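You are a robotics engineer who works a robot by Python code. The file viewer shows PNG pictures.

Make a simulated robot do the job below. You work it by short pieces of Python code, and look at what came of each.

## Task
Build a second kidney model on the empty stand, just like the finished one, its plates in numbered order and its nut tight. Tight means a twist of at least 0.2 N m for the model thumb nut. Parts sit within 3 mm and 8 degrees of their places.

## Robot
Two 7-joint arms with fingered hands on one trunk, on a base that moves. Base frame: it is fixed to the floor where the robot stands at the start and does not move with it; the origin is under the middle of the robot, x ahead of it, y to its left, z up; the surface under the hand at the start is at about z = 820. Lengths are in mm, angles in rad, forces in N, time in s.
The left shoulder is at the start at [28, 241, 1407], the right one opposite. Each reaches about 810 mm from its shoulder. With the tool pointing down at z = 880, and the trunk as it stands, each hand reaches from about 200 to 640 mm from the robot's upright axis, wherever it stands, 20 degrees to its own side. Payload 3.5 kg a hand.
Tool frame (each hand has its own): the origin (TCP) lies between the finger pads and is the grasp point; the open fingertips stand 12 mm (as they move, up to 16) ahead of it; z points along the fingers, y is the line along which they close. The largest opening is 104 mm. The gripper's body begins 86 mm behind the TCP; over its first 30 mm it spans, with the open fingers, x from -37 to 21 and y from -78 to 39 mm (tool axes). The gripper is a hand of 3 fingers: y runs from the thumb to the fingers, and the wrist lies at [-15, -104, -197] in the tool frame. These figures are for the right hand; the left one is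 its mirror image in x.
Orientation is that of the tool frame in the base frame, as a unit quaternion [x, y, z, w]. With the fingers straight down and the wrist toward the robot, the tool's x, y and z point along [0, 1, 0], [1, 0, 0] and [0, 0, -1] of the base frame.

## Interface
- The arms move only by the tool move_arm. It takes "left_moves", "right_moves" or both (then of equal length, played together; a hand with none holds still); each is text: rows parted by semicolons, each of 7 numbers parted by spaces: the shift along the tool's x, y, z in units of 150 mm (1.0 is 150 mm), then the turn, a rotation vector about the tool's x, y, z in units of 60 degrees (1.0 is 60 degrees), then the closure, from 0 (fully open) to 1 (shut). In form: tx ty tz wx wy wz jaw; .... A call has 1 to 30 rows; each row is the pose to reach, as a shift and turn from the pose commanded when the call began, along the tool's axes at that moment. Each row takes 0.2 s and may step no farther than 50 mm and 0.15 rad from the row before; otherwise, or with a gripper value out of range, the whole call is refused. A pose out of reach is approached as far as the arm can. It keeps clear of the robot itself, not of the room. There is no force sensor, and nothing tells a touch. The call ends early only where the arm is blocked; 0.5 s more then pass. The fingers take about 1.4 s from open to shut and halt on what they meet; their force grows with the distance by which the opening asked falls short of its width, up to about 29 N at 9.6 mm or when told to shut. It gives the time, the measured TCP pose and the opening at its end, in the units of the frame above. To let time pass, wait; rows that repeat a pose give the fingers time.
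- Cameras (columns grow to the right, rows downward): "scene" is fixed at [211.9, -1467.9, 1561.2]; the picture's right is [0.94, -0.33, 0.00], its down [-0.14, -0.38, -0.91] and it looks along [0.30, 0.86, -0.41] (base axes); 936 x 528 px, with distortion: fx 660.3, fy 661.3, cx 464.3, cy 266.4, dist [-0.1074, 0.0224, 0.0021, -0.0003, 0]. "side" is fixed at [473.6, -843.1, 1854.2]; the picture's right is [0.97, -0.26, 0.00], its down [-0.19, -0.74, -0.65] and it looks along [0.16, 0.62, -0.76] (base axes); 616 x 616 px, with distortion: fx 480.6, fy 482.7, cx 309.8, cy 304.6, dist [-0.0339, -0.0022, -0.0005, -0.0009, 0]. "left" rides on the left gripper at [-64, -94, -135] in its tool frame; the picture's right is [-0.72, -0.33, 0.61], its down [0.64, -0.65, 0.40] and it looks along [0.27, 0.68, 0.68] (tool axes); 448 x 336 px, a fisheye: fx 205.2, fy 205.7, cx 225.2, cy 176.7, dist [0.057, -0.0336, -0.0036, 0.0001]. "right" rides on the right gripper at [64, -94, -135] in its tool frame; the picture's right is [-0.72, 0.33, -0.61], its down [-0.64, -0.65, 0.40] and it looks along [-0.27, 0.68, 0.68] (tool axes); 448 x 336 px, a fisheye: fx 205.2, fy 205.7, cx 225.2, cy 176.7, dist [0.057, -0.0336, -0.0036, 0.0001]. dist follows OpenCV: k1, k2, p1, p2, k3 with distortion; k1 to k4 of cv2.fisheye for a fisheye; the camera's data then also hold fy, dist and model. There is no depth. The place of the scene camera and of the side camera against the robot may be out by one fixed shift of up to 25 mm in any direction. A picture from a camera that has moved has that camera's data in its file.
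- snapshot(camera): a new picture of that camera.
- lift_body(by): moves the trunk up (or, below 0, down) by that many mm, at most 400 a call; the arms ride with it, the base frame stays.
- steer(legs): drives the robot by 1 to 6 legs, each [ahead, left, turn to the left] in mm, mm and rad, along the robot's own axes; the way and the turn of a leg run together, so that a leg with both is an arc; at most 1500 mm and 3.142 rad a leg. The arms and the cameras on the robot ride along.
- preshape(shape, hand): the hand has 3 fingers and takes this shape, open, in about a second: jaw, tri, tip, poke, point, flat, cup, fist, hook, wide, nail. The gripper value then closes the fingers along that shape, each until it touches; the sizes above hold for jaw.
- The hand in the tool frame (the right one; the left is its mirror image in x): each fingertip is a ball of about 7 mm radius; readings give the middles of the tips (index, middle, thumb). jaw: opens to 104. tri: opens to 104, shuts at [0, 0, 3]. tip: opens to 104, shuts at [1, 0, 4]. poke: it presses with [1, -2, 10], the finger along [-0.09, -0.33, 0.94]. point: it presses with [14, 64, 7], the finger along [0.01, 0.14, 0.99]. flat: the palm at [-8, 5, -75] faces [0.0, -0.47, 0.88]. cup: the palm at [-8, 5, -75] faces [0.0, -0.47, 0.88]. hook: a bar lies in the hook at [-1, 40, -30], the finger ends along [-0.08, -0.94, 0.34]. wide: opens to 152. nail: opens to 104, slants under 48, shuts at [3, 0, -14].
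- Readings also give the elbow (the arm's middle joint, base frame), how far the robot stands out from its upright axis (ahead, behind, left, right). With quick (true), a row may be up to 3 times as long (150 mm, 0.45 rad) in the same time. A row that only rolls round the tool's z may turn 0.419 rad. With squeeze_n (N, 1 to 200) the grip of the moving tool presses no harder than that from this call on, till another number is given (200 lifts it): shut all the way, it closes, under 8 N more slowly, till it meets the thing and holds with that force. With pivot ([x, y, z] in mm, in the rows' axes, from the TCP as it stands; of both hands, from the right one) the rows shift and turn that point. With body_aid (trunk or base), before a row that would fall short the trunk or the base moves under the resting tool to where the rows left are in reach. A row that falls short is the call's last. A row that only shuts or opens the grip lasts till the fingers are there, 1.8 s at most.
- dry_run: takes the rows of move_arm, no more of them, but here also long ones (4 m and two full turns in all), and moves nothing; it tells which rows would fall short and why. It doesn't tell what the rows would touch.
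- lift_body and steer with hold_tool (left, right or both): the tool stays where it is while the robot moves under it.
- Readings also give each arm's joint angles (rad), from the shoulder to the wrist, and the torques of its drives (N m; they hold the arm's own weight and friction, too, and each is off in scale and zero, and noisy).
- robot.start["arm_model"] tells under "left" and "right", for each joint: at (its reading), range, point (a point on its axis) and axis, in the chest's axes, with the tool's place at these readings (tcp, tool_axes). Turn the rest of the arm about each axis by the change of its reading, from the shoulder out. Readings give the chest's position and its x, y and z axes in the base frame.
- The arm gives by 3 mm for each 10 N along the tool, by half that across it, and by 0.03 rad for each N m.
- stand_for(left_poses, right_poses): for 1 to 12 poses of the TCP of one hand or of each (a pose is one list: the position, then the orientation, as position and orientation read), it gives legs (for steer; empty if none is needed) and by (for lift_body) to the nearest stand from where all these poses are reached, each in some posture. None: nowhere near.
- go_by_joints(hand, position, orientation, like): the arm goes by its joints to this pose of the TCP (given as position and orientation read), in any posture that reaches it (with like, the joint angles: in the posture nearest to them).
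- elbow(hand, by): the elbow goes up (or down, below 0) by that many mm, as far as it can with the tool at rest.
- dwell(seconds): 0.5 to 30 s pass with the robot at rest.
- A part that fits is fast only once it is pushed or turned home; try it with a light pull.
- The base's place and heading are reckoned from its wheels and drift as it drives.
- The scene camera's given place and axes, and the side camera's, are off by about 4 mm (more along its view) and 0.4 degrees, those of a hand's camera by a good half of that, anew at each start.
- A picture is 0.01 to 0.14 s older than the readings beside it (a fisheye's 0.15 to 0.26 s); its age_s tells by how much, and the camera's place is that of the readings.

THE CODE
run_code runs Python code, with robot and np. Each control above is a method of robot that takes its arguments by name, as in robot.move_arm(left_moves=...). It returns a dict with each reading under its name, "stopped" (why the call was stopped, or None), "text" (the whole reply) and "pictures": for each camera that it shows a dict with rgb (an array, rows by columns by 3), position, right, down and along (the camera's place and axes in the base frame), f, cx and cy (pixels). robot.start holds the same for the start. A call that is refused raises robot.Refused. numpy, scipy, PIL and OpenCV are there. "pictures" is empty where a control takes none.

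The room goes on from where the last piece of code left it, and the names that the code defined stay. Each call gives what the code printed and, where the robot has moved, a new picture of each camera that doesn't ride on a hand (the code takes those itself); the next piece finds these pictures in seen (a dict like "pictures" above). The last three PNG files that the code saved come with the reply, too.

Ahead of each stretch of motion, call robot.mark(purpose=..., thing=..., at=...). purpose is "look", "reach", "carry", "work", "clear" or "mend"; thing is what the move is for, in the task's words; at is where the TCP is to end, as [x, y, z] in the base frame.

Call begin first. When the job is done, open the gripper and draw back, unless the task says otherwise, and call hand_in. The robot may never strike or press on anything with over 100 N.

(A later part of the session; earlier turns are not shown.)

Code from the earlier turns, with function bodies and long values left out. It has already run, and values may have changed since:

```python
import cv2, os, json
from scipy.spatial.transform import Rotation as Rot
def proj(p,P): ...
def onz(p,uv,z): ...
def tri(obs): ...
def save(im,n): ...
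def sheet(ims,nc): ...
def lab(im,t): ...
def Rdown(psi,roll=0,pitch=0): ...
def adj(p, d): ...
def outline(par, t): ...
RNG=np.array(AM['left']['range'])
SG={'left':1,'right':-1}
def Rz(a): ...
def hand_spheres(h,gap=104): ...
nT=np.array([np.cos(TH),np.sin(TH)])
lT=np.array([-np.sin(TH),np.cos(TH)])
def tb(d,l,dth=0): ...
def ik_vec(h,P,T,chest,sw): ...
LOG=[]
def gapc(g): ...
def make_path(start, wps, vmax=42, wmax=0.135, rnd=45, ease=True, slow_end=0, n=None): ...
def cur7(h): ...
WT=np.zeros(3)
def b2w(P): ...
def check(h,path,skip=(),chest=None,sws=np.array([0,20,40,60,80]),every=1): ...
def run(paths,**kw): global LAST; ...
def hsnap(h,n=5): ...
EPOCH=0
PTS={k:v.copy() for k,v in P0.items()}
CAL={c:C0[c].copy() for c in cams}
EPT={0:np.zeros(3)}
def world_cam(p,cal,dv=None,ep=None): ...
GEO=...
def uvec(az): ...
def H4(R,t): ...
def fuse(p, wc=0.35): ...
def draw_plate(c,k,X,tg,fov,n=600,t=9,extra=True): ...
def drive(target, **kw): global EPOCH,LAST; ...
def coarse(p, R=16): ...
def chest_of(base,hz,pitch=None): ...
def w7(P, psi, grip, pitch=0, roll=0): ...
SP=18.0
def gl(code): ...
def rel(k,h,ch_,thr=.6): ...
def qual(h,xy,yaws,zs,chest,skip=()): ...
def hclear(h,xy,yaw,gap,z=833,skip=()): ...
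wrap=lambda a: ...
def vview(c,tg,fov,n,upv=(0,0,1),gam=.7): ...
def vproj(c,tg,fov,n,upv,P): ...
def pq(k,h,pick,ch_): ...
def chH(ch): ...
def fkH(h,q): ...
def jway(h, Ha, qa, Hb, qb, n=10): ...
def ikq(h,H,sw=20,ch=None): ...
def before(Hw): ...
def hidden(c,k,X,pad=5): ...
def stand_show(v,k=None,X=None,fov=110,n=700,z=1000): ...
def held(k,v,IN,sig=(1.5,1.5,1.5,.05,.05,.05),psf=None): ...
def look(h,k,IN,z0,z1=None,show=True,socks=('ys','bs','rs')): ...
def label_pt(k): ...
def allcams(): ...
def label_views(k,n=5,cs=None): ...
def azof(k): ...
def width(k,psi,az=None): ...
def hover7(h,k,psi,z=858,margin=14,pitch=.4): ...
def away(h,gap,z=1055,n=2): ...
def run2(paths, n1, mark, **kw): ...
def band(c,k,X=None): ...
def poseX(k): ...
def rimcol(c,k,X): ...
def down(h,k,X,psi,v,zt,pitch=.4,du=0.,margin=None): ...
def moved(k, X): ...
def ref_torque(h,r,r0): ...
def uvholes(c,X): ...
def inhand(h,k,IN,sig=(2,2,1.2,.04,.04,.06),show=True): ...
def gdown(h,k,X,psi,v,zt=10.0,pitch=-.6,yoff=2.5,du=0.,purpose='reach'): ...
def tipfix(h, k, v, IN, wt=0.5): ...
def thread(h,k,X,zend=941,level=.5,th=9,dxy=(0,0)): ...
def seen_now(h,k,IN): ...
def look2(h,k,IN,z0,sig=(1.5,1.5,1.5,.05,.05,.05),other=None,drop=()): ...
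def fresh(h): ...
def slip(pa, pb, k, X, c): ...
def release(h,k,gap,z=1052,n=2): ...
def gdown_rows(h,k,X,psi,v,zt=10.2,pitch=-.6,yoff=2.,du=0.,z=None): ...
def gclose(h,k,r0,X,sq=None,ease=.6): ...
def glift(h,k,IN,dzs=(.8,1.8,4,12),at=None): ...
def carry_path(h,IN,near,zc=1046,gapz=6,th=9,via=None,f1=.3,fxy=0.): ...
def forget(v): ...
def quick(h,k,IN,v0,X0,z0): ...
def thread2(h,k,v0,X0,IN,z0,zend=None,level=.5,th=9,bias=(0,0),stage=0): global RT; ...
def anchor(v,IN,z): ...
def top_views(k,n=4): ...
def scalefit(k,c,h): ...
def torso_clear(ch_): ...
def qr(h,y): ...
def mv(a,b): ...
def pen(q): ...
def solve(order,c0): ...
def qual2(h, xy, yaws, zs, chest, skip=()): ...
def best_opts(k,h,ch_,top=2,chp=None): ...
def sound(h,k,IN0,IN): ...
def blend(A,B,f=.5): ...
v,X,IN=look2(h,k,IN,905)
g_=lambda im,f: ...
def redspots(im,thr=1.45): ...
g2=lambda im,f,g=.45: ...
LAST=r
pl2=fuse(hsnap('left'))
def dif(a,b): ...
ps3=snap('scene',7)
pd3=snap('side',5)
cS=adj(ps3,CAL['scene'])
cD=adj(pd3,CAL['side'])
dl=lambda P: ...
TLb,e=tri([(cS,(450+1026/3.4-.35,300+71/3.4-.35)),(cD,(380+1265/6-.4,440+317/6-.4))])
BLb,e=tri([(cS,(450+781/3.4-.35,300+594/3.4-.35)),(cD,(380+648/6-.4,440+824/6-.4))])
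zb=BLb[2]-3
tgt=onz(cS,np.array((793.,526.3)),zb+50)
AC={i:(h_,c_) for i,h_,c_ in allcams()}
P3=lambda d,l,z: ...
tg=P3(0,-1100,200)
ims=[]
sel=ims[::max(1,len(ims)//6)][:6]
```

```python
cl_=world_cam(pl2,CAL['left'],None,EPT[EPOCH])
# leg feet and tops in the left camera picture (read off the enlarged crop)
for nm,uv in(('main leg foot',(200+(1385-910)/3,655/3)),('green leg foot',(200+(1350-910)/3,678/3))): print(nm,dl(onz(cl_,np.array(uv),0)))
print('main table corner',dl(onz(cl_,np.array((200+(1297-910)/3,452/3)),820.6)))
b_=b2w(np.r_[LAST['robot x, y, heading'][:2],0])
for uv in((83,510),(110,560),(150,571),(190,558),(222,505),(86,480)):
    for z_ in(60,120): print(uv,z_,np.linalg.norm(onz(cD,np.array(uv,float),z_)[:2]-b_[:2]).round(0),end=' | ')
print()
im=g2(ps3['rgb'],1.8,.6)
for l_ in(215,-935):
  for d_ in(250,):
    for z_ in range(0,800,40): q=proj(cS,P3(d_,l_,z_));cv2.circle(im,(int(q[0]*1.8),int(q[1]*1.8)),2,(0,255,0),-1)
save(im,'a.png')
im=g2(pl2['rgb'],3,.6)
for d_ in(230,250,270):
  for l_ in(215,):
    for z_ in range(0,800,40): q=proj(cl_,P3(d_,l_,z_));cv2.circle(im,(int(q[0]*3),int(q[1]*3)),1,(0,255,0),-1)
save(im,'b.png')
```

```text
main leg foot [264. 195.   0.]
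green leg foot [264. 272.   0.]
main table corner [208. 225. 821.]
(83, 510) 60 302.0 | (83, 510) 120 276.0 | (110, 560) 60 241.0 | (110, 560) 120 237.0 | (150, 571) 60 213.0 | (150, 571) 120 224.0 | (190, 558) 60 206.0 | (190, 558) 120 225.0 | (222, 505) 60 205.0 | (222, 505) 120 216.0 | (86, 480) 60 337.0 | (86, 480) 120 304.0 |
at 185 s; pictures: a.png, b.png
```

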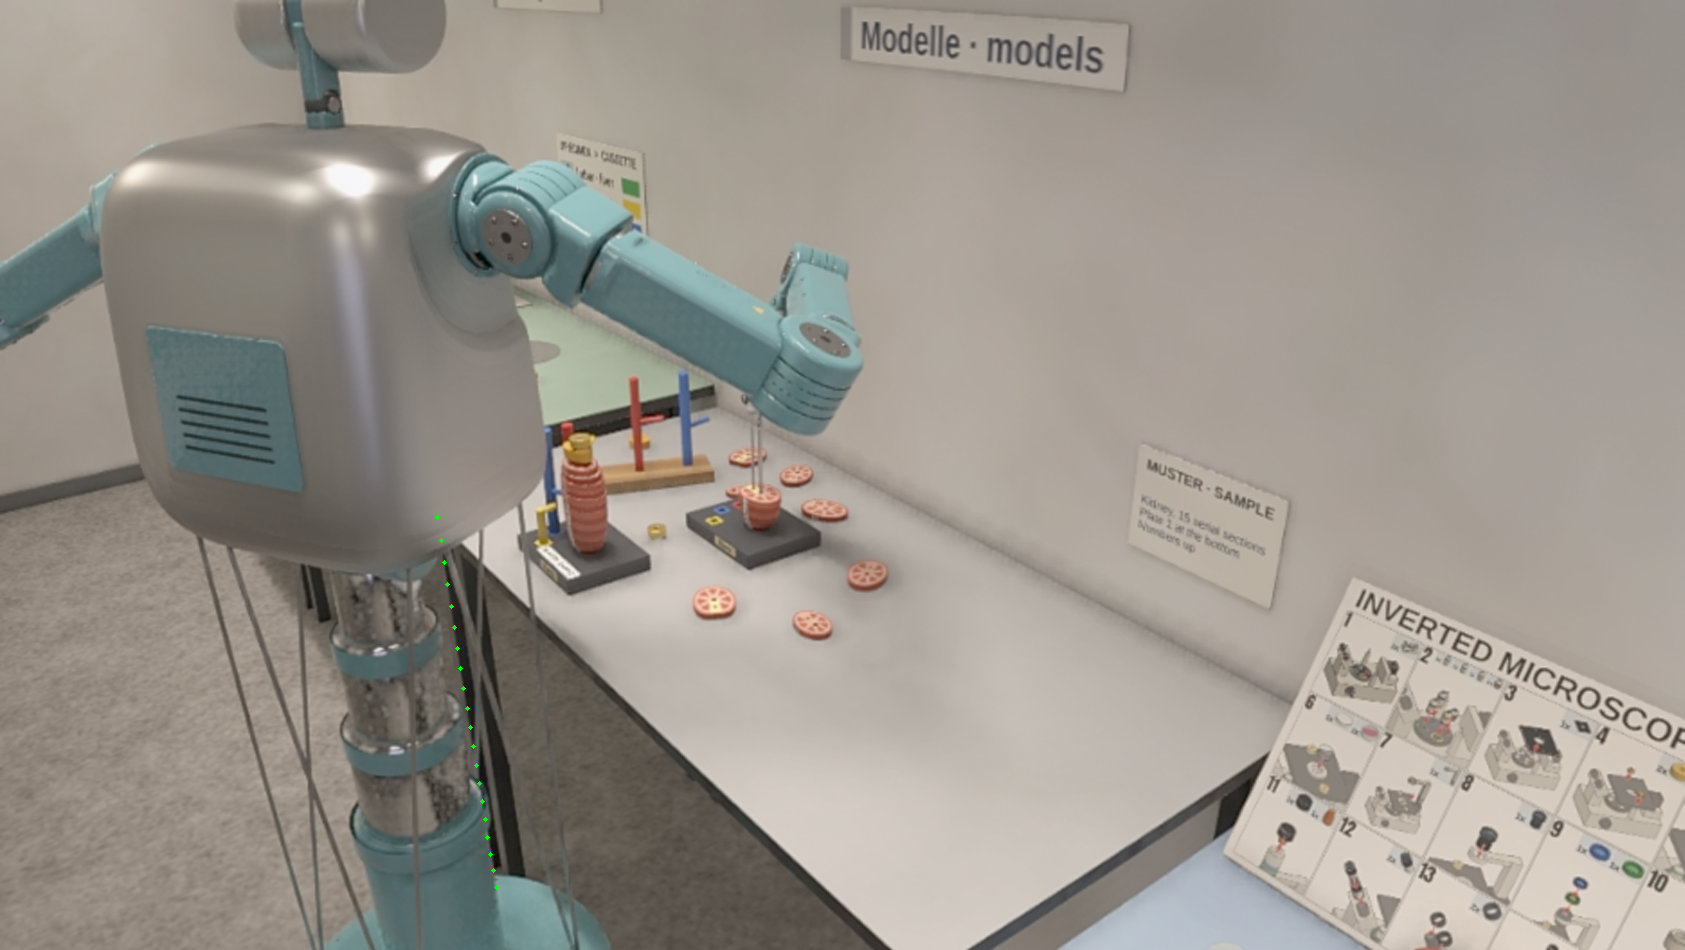

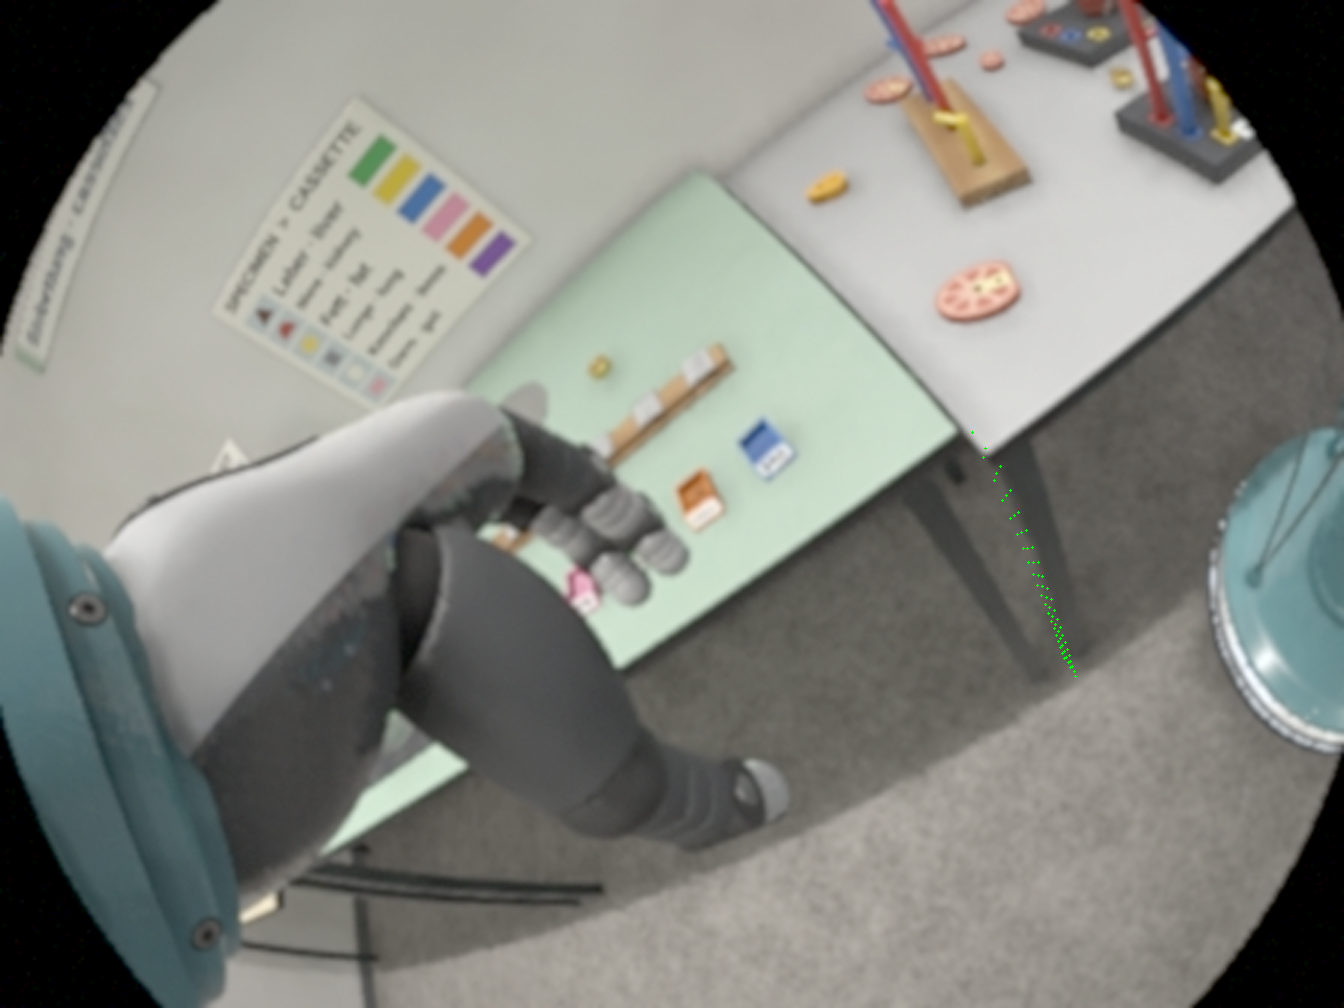

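```python
PA=P3(575,-1218,800)
for d in(-30,):
  for l in(-850,-920,-1000,-1080):
    for deg in(-20,-10,0,10):
      s=''
      for hz in(1335,1290,1250):
        ch_=chest_of(tb(d,l,deg),hz);o=ik_vec('right',np.array([PA]),np.array([Rdown(18.2)]),ch_,np.radians([20,40,60]));s+=' | %d d%d %s'%(hz,o['d'][0],np.round(o['mar'][0],2).tolist())
      print(d,l,deg,s)
```

```text
-30 -850 -20  | 1335 d656 [-1.0, -1.0, -1.0] | 1290 d627 [-1.0, -1.0, -1.0] | 1250 d603 [-1.0, -1.0, -1.0]
-30 -850 -10  | 1335 d620 [-1.0, -1.0, -1.0] | 1290 d590 [-1.0, -1.0, -1.0] | 1250 d565 [0.59, 0.65, 0.65]
-30 -850 0  | 1335 d587 [-1.0, -1.0, -1.0] | 1290 d556 [0.72, 0.77, 0.77] | 1250 d530 [0.75, 0.91, 1.01]
-30 -850 10  | 1335 d558 [0.74, 0.74, 0.74] | 1290 d527 [0.82, 0.99, 1.04] | 1250 d500 [0.84, 1.04, 1.22]
-30 -920 -20  | 1335 d644 [-1.0, -1.0, -1.0] | 1290 d615 [-1.0, -1.0, -1.0] | 1250 d591 [-1.0, -1.0, -1.0]
-30 -920 -10  | 1335 d608 [-1.0, -1.0, -1.0] | 1290 d578 [0.41, 0.41, 0.41] | 1250 d552 [0.51, 0.63, 0.72]
-30 -920 0  | 1335 d574 [0.5, 0.5, 0.5] | 1290 d542 [0.64, 0.78, 0.9] | 1250 d516 [0.67, 0.85, 0.99]
-30 -920 10  | 1335 d543 [0.72, 0.87, 0.9] | 1290 d511 [0.75, 0.93, 1.1] | 1250 d483 [0.77, 0.98, 1.13]
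-30 -1000 -20  | 1335 d640 [-1.0, -1.0, -1.0] | 1290 d611 [-1.0, -1.0, -1.0] | 1250 d587 [-1.0, -1.0, -1.0]
-30 -1000 -10  | 1335 d604 [-1.0, -1.0, -1.0] | 1290 d574 [0.34, 0.41, 0.46] | 1250 d549 [0.4, 0.52, 0.6]
-30 -1000 0  | 1335 d570 [0.49, 0.58, 0.58] | 1290 d538 [0.55, 0.69, 0.8] | 1250 d511 [0.58, 0.75, 0.88]
-30 -1000 10  | 1335 d537 [0.64, 0.79, 0.92] | 1290 d504 [0.67, 0.86, 1.02] | 1250 d476 [0.7, 0.91, 1.04]
-30 -1080 -20  | 1335 d646 [-1.0, -1.0, -1.0] | 1290 d617 [-1.0, -1.0, -1.0] | 1250 d594 [-1.0, -1.0, -1.0]
-30 -1080 -10  | 1335 d611 [-1.0, -1.0, -1.0] | 1290 d581 [0.17, 0.21, 0.24] | 1250 d556 [0.27, 0.37, 0.43]
-30 -1080 0  | 1335 d576 [0.35, 0.42, 0.45] | 1290 d545 [0.43, 0.56, 0.64] | 1250 d518 [0.47, 0.62, 0.73]
-30 -1080 10  | 1335 d542 [0.55, 0.68, 0.79] | 1290 d509 [0.59, 0.76, 0.89] | 1250 d481 [0.61, 0.81, 0.96]
at 185 s; pictures: none, as the robot has not moved
```

```python
for d,l in((10,-760),(-10,-800),(-25,-850),(-30,-900),(-30,-960)):
    for deg in(20,33):
      s=''
      ch_=chest_of(tb(d,l,deg),1335)
      for yaw in(18.2,-72,108,198):
        o=ik_vec('right',np.array([PA]),np.array([Rdown(yaw)]),ch_,np.radians([20,40,60]));s+=' | yaw %d d%d %s'%(yaw,o['d'][0],np.round(o['mar'][0],2).tolist())
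      print(d,l,deg,s)
print(RNG)
```

```text
10 -760 20  | yaw 18 d545 [0.89, 0.89, 0.89] | yaw -72 d564 [0.67, 0.67, 0.67] | yaw 108 d668 [-1.0, -1.0, -1.0] | yaw 198 d684 [-1.0, -1.0, -1.0]
10 -760 33  | yaw 18 d535 [0.87, 0.95, 0.82] | yaw -72 d540 [0.73, 0.7, 0.7] | yaw 108 d657 [-1.0, -1.0, -1.0] | yaw 198 d661 [-1.0, -1.0, -1.0]
-10 -800 20  | yaw 18 d540 [0.88, 0.93, 0.93] | yaw -72 d571 [0.57, 0.57, 0.57] | yaw 108 d663 [-1.0, -1.0, -1.0] | yaw 198 d688 [-1.0, -1.0, -1.0]
-10 -800 33  | yaw 18 d526 [0.84, 0.95, 0.87] | yaw -72 d543 [0.68, 0.65, 0.66] | yaw 108 d648 [-1.0, -1.0, -1.0] | yaw 198 d662 [-1.0, -1.0, -1.0]
-25 -850 20  | yaw 18 d532 [0.83, 0.99, 1.0] | yaw -72 d576 [0.46, 0.46, 0.46] | yaw 108 d652 [-1.0, -1.0, -1.0] | yaw 198 d688 [-1.0, -1.0, -1.0]
-25 -850 33  | yaw 18 d513 [0.79, 0.93, 0.91] | yaw -72 d545 [0.61, 0.58, 0.59] | yaw 108 d633 [-1.0, -1.0, -1.0] | yaw 198 d659 [-1.0, -1.0, -1.0]
-30 -900 20  | yaw 18 d522 [0.78, 0.96, 1.08] | yaw -72 d578 [0.42, 0.42, 0.42] | yaw 108 d638 [-1.0, -1.0, -1.0] | yaw 198 d684 [-1.0, -1.0, -1.0]
-30 -900 33  | yaw 18 d499 [0.74, 0.91, 0.94] | yaw -72 d543 [0.54, 0.51, 0.53] | yaw 108 d615 [-1.0, -1.0, -1.0] | yaw 198 d652 [-1.0, -1.0, -1.0]
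-30 -960 20  | yaw 18 d511 [0.73, 0.92, 1.1] | yaw -72 d581 [0.31, 0.31, 0.31] | yaw 108 d620 [-1.0, -1.0, -1.0] | yaw 198 d679 [-1.0, -1.0, -1.0]
-30 -960 33  | yaw 18 d484 [0.7, 0.89, 1.0] | yaw -72 d543 [0.46, 0.43, 0.45] | yaw 108 d594 [-1.0, -1.0, -1.0] | yaw 198 d643 [-1.0, -1.0, -1.0]
[[-1.152  2.967]
 [-0.401  2.566]
 [-2.566  2.566]
 [ 0.035  2.513]
 [-2.862  2.862]
 [-2.007  2.007]
 [-3.002  3.002]]
at 185 s; pictures: none, as the robot has not moved
```

```python
forget(v)
robot.mark(purpose='mend',thing='plate 7',at=[float(x) for x in PA])
w0=cur7('right');w1=w0.copy();w1[2]=1065;w1[3]=92;w1[4:6]=0;w1[6]=gapc(50)
r=run({'right':make_path(w0,[w1])})
STB=tb(-25,-840,33);r=drive(np.array(STB))
pr=fuse(hsnap('right'));save(g2(pr['rgb'],3,.7),'a.png')
```

```text
t185.9 right pos [ 591.3  -74.  1062.7] err [-2.6 -1.3 -2.3] rot err [ 0.69 -0.22 -0.05] gap 38.4 swivel 68 q [0.16, 1.14, -0.12, 2.11, 1.31, -1.14, -0.18] tips [[6.2, 28.8, 4.3], [-10.5, 29.3, 4.2], [0.0, -29.7, 2.6]]
leg [-390.7 -493.6] 0.004 base [245.8, -807.3, 0.901] target [ 238.612 -805.785    0.894] None
t189.5 left pos [  89.1 -266.4 1045.2] err [0. 0. 0.] rot err [0.32 0.07 0.01] gap 65.6 swivel 66 q [-0.59, 0.99, 0.72, 2.01, 1.43, -1.16, -0.46] tips [[-6.0, 39.8, 3.7], [11.1, 40.2, 3.8], [0.1, -40.7, 3.0]]
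t189.5 right pos [ 739.6 -691.4 1063.8] err [0. 0. 0.] rot err [ 0.69 -0.1  -0.03] gap 47.8 swivel 68 q [0.16, 1.14, -0.12, 2.11, 1.31, -1.14, -0.18] tips [[5.7, 31.8, 3.8], [-11.6, 31.8, 5.2], [0.3, -32.5, 2.6]]
at 190 s; pictures: scene, side, a.png
```

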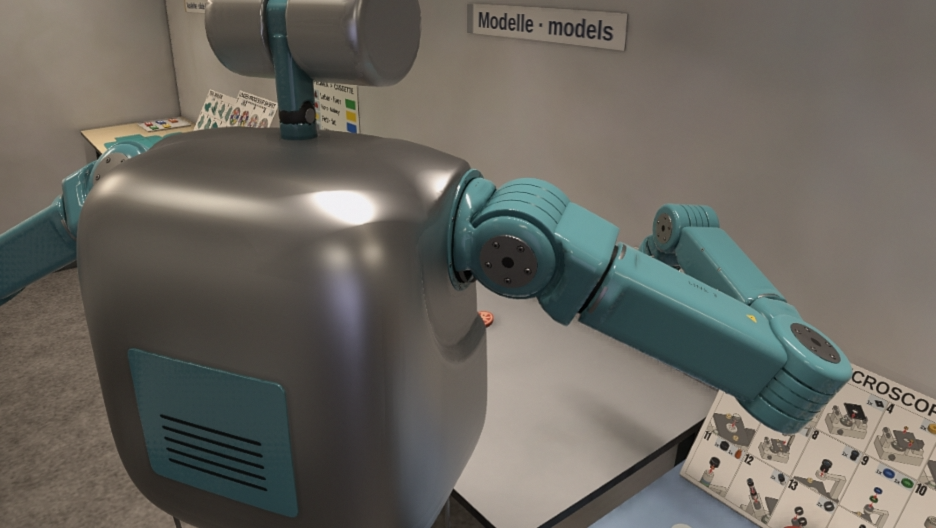

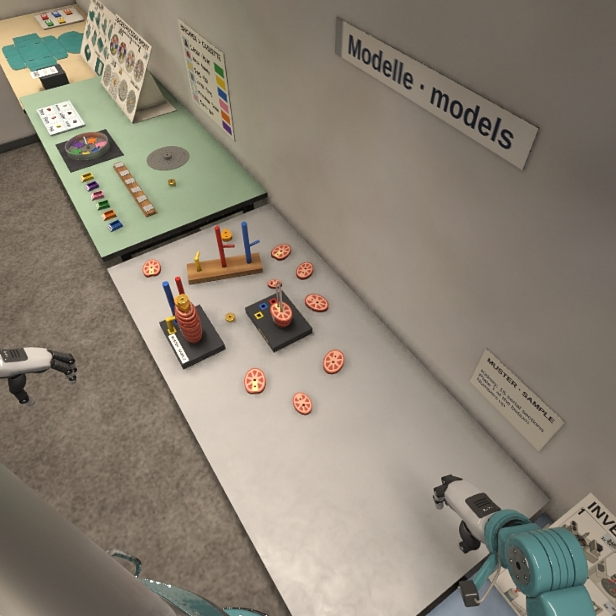

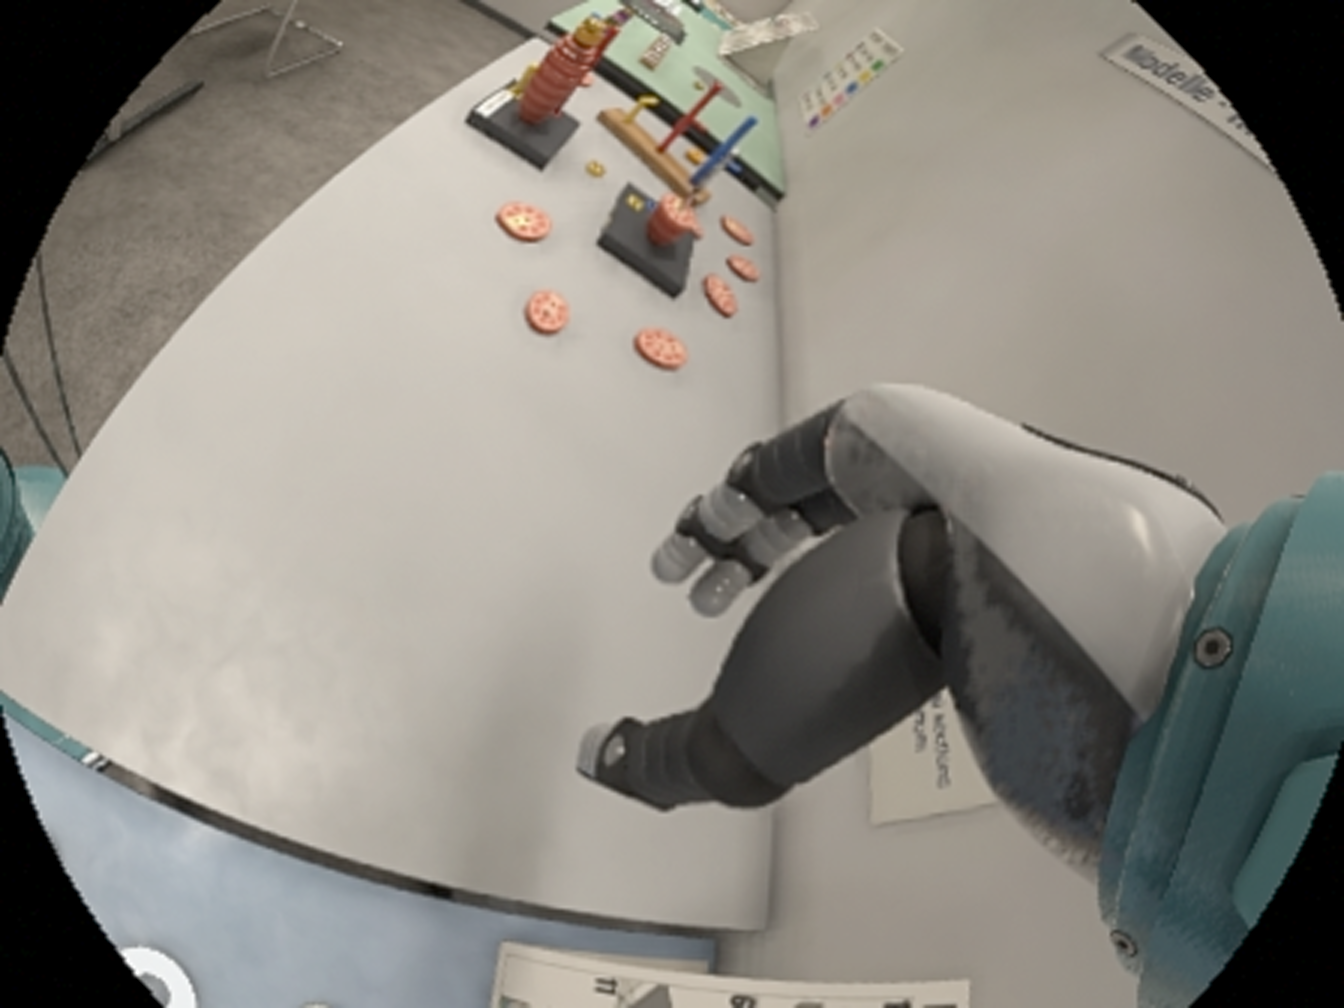

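```python
d_,s_=coarse(pr);print(d_,s_);
if s_>.2 or True: EPT[EPOCH][:2]+=d_
c=world_cam(pr,CAL['right'],None,EPT[EPOCH]);WT[:]=EPT[EPOCH]
ims=[]
for k_ in('B','H','I','nut'):
    im=vview(c,PTS[k_],90,300).copy();cv2.drawMarker(im,(150,150),(0,255,0),cv2.MARKER_CROSS,12,1);ims.append(im)
im=vview(c,BLb,90,300).copy();cv2.drawMarker(im,(150,150),(0,255,0),cv2.MARKER_CROSS,12,1);ims.append(im)
save(sheet(ims,5),'a.png')
w0=cur7('right');w1=w7(P3(520,-1205,930),18.2,gapc(50));path=make_path(w0,[w1]);check('right',path,every=2)
```

```text
[3. 0.] 0.13494281
0 [745, -703, 1059, 89] d334 hand 252 wall mar [-0.04, 0.19, 0.39, 0.39, 0.39] arm [150, 165, 207, 270, 293] torso 212
2 [767, -752, 1035, 77] d324 hand 238 wall mar [0.04, 0.26, 0.35, 0.35, 0.35] arm [138, 154, 196, 259, 316] torso 216
4 [792, -809, 1009, 62] d325 hand 224 wall mar [0.15, 0.35, 0.36, 0.36, 0.36] arm [131, 147, 188, 249, 320] torso 228
6 [818, -865, 982, 47] d337 hand 213 wall mar [0.28, 0.41, 0.41, 0.41, 0.3] arm [128, 147, 187, 243, 297] torso 249
8 [843, -922, 956, 33] d359 hand 189 table mar [0.42, 0.5, 0.5, 0.5, 0.27] arm [129, 149, 188, 241, 273] torso 255
10 [864, -968, 934, 21] d383 hand 167 table mar [0.52, 0.61, 0.61, 0.51, 0.28] arm [129, 150, 188, 238, 254] torso 246
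11 [868, -977, 930, 18] d388 hand 163 table mar [0.53, 0.63, 0.63, 0.52, 0.29] arm [130, 150, 188, 237, 251] torso 245
at 190 s; pictures: a.png
```

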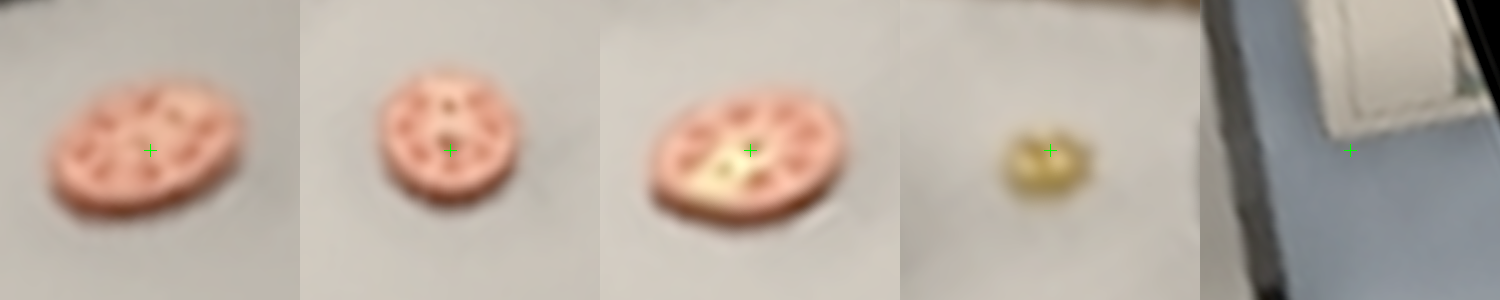

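```python
r=run({'right':path})
pB1=fuse(hsnap('right'));cB1=world_cam(pB1,CAL['right'],None,EPT[EPOCH]);save(g2(pB1['rgb'],3,.7),'a.png');save(vview(cB1,P3(575,-1218,785),160,900),'b.png')
```

```text
t192.5 right pos [ 868.4 -975.2  927.9] err [ 0.2  1.7 -2.1] rot err [ 0.76 -0.12  0.01] gap 47.8 swivel 60 q [-0.63, 0.61, 0.73, 1.87, 0.7, -0.95, 0.26] tips [[5.7, 31.8, 3.8], [-11.6, 31.8, 5.2], [0.3, -32.5, 2.6]]
at 193 s; pictures: scene, side, a.png, b.png
```

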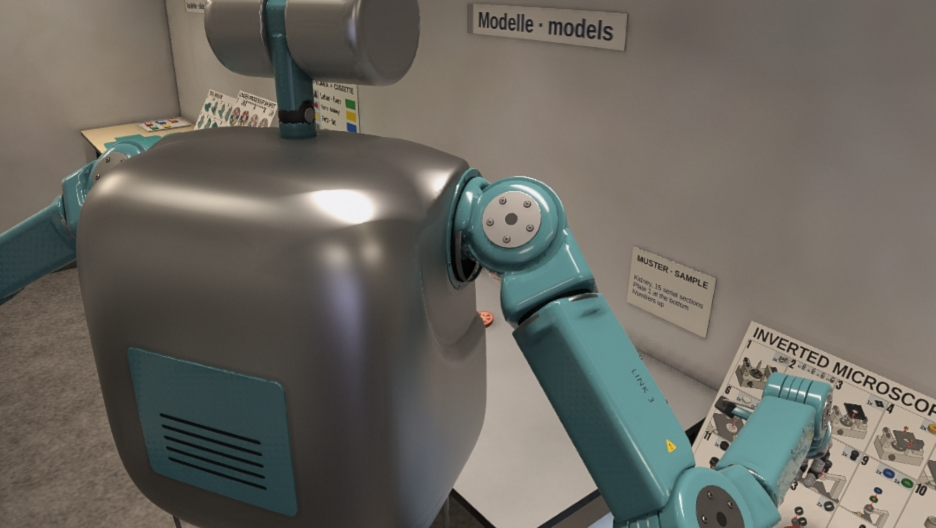

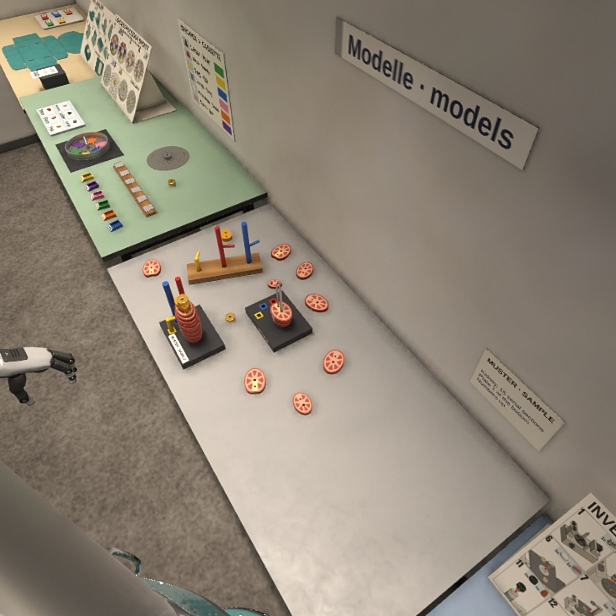

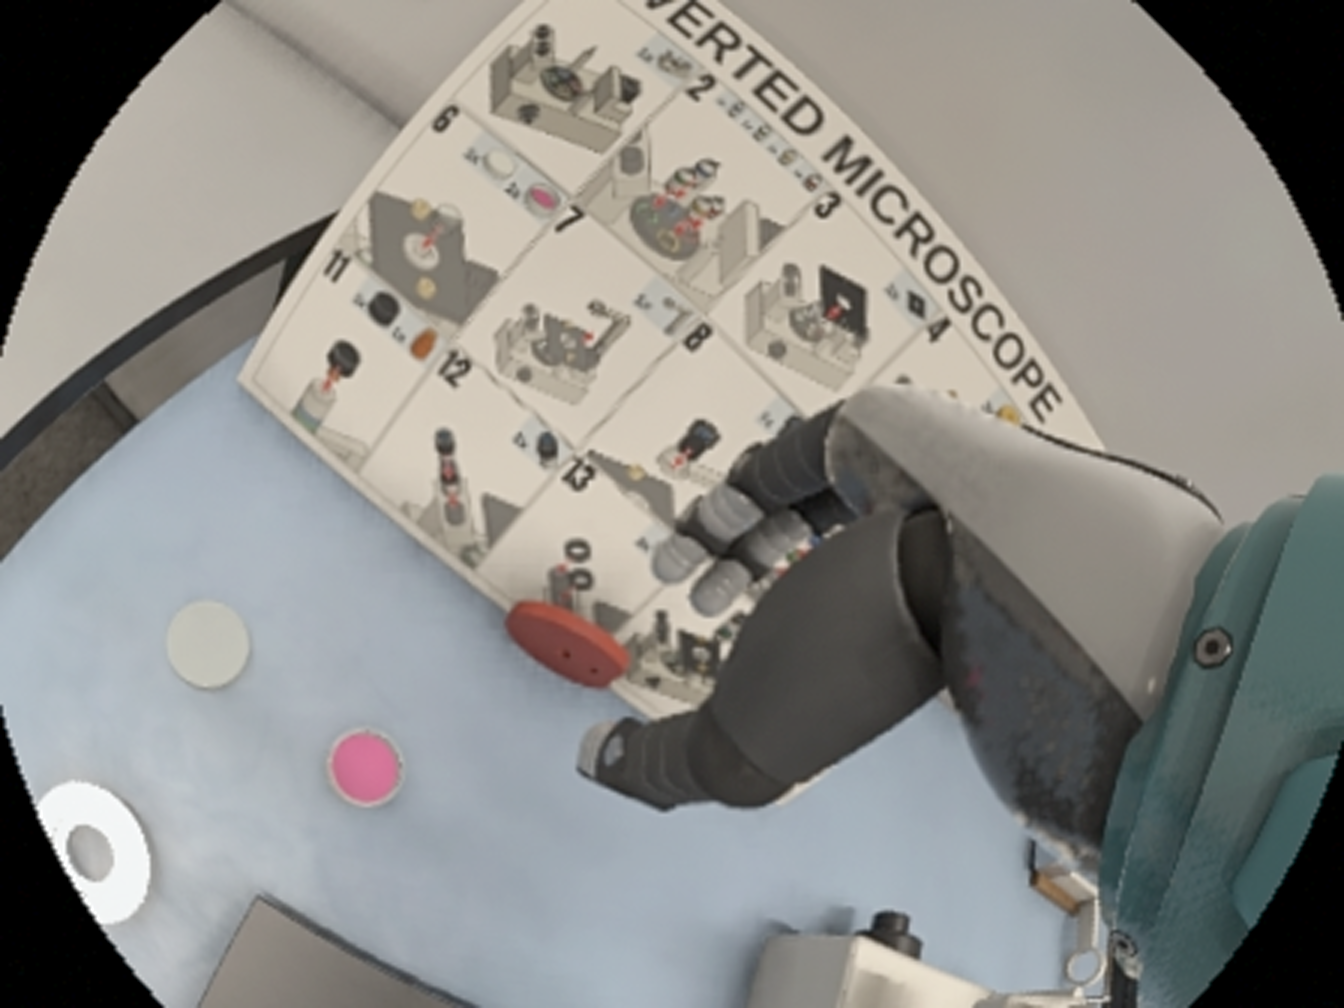

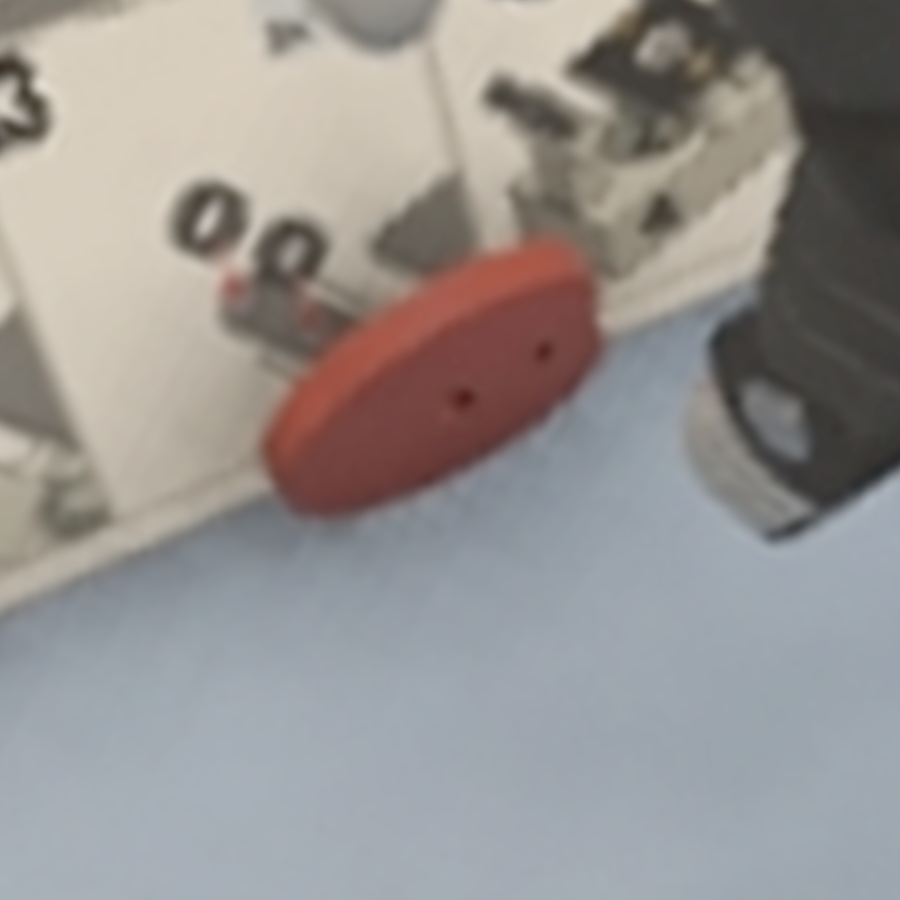

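```python
from scipy.optimize import least_squares
def redness(im):
    f=im.astype(np.float32)+8;return np.log(f[...,0]/(.5*f[...,1]+.5*f[...,2]))
def sil_pts(c,seed,thr=.42):
    up=6;R_=cv2.resize(redness(c['rgb']),None,fx=up,fy=up,interpolation=cv2.INTER_CUBIC);m=(R_>thr).astype(np.uint8);m=cv2.morphologyEx(m,cv2.MORPH_OPEN,np.ones((13,13),np.uint8))
    n,lb=cv2.connectedComponents(m);m=(lb==lb[int(seed[1]*up),int(seed[0]*up)]).astype(np.uint8)
    ct=max(cv2.findContours(m,cv2.RETR_EXTERNAL,cv2.CHAIN_APPROX_NONE)[0],key=len)[:,0];return (ct[::5]+.5)/up-.5
S1=sil_pts(cB1,(185,213));im=cv2.resize(cB1['rgb'][190:240,160:220],None,fx=16,fy=16,interpolation=cv2.INTER_CUBIC)
for q in S1: cv2.circle(im,(int((q[0]-160+.5)*16),int((q[1]-190+.5)*16)),2,(0,255,0),-1)
save(im,'a.png')
```

```text
at 193 s; pictures: a.png
```

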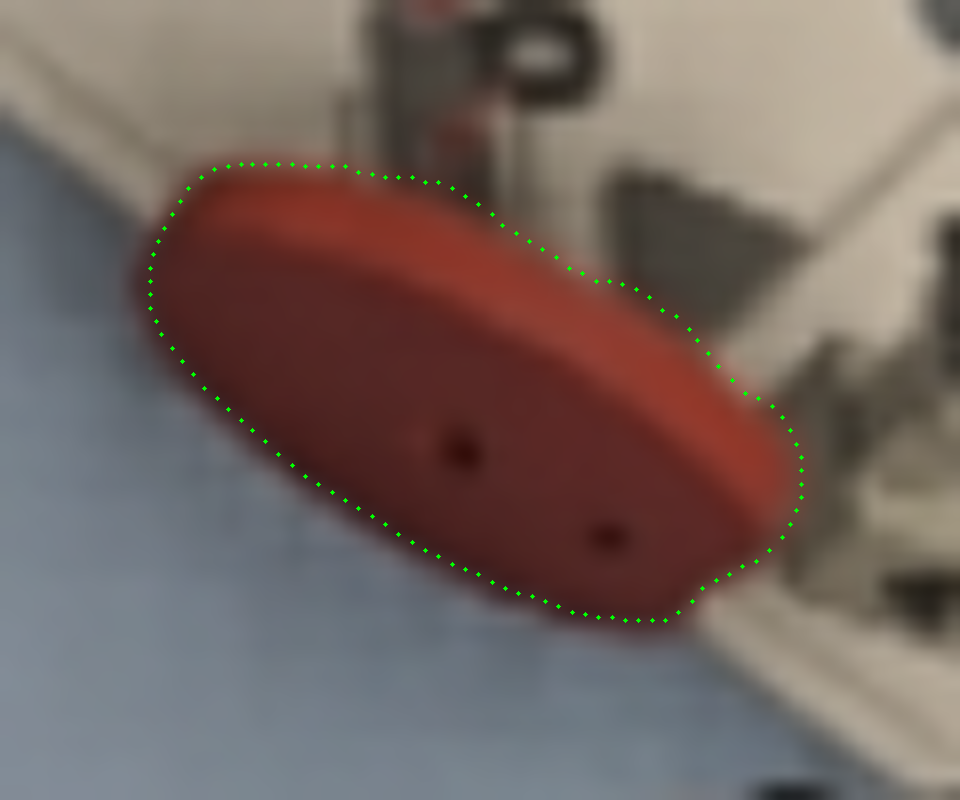

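```python
cB0=world_cam(pr,CAL['right'],None,EPT[EPOCH])
u3=lambda x,y:np.array([(x+.5)/3-.5,(y+.5)/3-.5])
for nm,a_,b_ in(('board corner',u3(501,941),u3(238,378)),('11',u3(606,986),u3(337,265)),('6',u3(738,1000),u3(445,119))):
    P_,e=tri([(cB0,a_),(cB1,b_)]);print(nm,dl(P_),e)
# with the fixed cameras too
print('corner, all',dl(tri([(cB0,u3(501,941)),(cB1,u3(238,378)),(cS,(450+781/3.4-.35,300+594/3.4-.35)),(cD,(380+648/6-.4,440+824/6-.4))])[0]))
for z_ in(758,762,766): print(z_,[dl(onz(cB1,u3(*q),z_)).tolist() for q in((238,378),(400,524),(495,603),(625,698))])
u16=lambda x,y:np.array([160+x/16-.5,190+y/16-.5])
E1=np.array([u16(*q) for q in((132,280),(150,340),(205,400),(300,478),(400,545),(500,600),(580,630),(650,640),(690,622),(770,552),(793,490),(775,420),(700,345),(600,283),(500,225),(400,180),(300,162),(220,170),(170,210))])
F1=np.array([u16(*q) for q in((200,218),(300,240),(400,280),(500,328),(600,388),(700,463),(760,525))]);Hh=np.array([u16(461,451),u16(608,535)])
ol_=outline((0,0,0,GEO['A'][0]/2,GEO['A'][1]/2,GEO['A'][2],GEO['A'][3]),np.linspace(0,6.283,360))
def standX(x):
    # x: d,l of main hole on the top face, table z, heading of the top face normal, rock, lean
    n=np.r_[uvec(x[3])[:2],0];u=np.cross(n,[0,0,1.]);R=np.c_[u,np.cross(n,u),n]@Rot.from_euler('zx',x[4:6],degrees=True).as_matrix()
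    low=(np.vstack([np.c_[ol_,np.full(360,z)] for z in(0,-9)])@R.T)[:,2].min();return H4(R,P3(x[0],x[1],x[2]-low))
def sil_res(c,X,E):
    P=np.vstack([np.c_[ol_,np.full(360,z),np.ones(360)] for z in(0,-9)])@X.T;hull=cv2.convexHull(proj(c,P[:,:3]).astype(np.float32)*20)
    return np.array([cv2.pointPolygonTest(hull,(float(q[0]*20),float(q[1]*20)),True)/20 for q in E])
def sres(x,zsig=3,lsig=.5):
    X=standX(x);fr=proj(cB1,(np.c_[ol_,np.full(360,-9),np.ones(360)]@X.T)[:,:3])
    return np.r_[sil_res(cB1,X,E1)/.3,[np.linalg.norm(fr-q,axis=1).min()/.4 for q in F1],(proj(cB1,(np.array([[0,0,-9,1],[SP,0,-9,1]])@X.T)[:,:3])-Hh).ravel()/.3,(x[2]-759)/zsig,x[5]/lsig]
for zs,ls in((3,.5),(30,.5),(3,10)):
    o=least_squares(sres,[583,-1220,759,18,0,0],args=(zs,ls),diff_step=None,x_scale=1,jac=lambda x,*a:np.stack([(sres(x+e*.1,*a)-sres(x-e*.1,*a))/.2 for e in np.eye(6)],1));print(o.x.round(1),np.sqrt(np.mean(o.fun**2)).round(2))
    if ls<1 and zs<5: XA=standX(o.x)
save(draw_plate(cB1,'A',XA,XA[:3,3],110,800,extra=False),'a.png');print(dl(XA[:3,3]))
```

```text
board corner [ 585. -997.  779.] [array([0.1, 0. ]), array([-0.1,  0.1])]
11 [  628. -1011.   848.] [array([-0.2, -0.1]), array([ 0.3, -0.2])]
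6 [  670. -1008.   921.] [array([0.2, 0.1]), array([-0.2,  0.1])]
corner, all [ 588. -999.  767.]
758 [[597.0, -986.0, 758.0], [597.0, -1114.0, 758.0], [597.0, -1182.0, 758.0], [599.0, -1279.0, 758.0]]
762 [[595.0, -988.0, 762.0], [595.0, -1114.0, 762.0], [594.0, -1182.0, 762.0], [596.0, -1277.0, 762.0]]
766 [[592.0, -990.0, 766.0], [593.0, -1114.0, 766.0], [592.0, -1181.0, 766.0], [594.0, -1275.0, 766.0]]
[  587.2 -1220.7   768.7    20.3    -9.      0.1] 1.05
[  586.2 -1220.1   770.6    20.7    -7.7     0.2] 0.86
[  587.2 -1220.7   768.7    20.    -10.2     0.2] 1.04
[  587. -1221.   794.]
at 193 s; pictures: a.png
```

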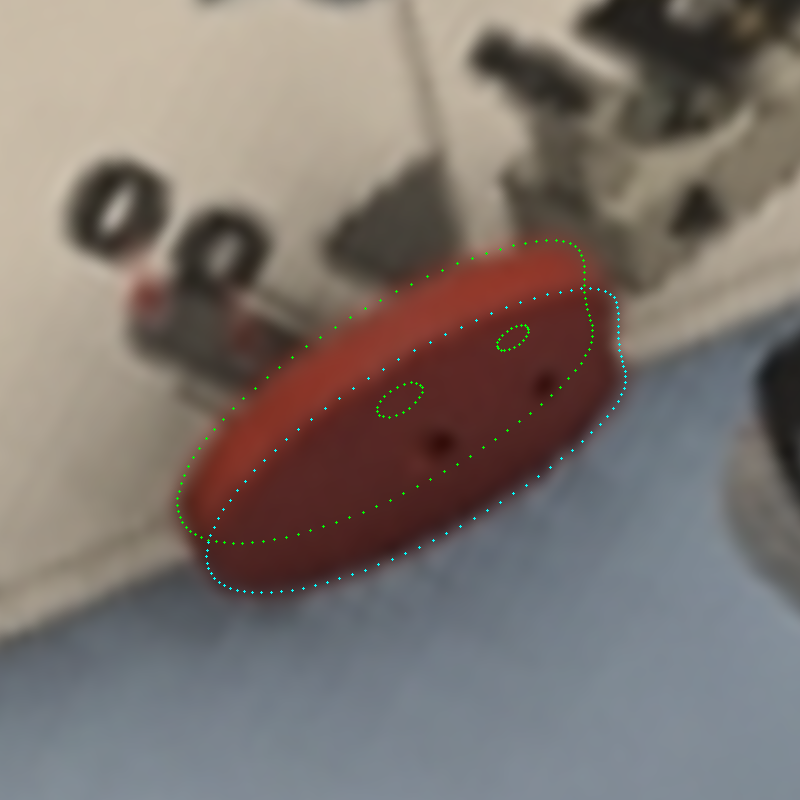

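```python
w0=cur7('right');w1=w7(P3(570,-1223,848),19.5,gapc(34),pitch=-12);path=make_path(w0,[w1],slow_end=3)
def board_clear(h,w,foot=(585,779),slope=.6):
    hs=hand_spheres(h,104*(1-w[6]));Q=b2w(w[:3])+hs[:,:3]@(Rz(WT[2])@Rdown(*w[3:6])).T;c_=(foot[0]+slope*(Q[:,2]-foot[1])-Q[:,:2]@nT)/np.hypot(1,slope)-hs[:,3];return c_.round(0)[:11]
print(board_clear('right',w1));r=run({'right':path})
pB2=fuse(hsnap('right'));cB2=world_cam(pB2,CAL['right'],None,EPT[EPOCH]);save(g2(pB2['rgb'],3,.7),'a.png');save(draw_plate(cB2,'A',XA,XA[:3,3],130,900,extra=False),'b.png')
```

```text
[21. 20. 57. 29. 29. 67. 28. 28. 86. 36. 35.]
t194.1 right pos [ 921.  -974.6  844.9] err [-0.3  3.6 -3.1] rot err [0.54 0.07 0.02] gap 32.8 swivel 60 q [-0.46, 0.59, 0.53, 1.44, 0.74, -0.44, 0.04] tips [[6.3, 24.1, 3.6], [-10.3, 26.0, 4.3], [0.1, -22.2, 3.5]]
at 194 s; pictures: scene, side, a.png, b.png
```

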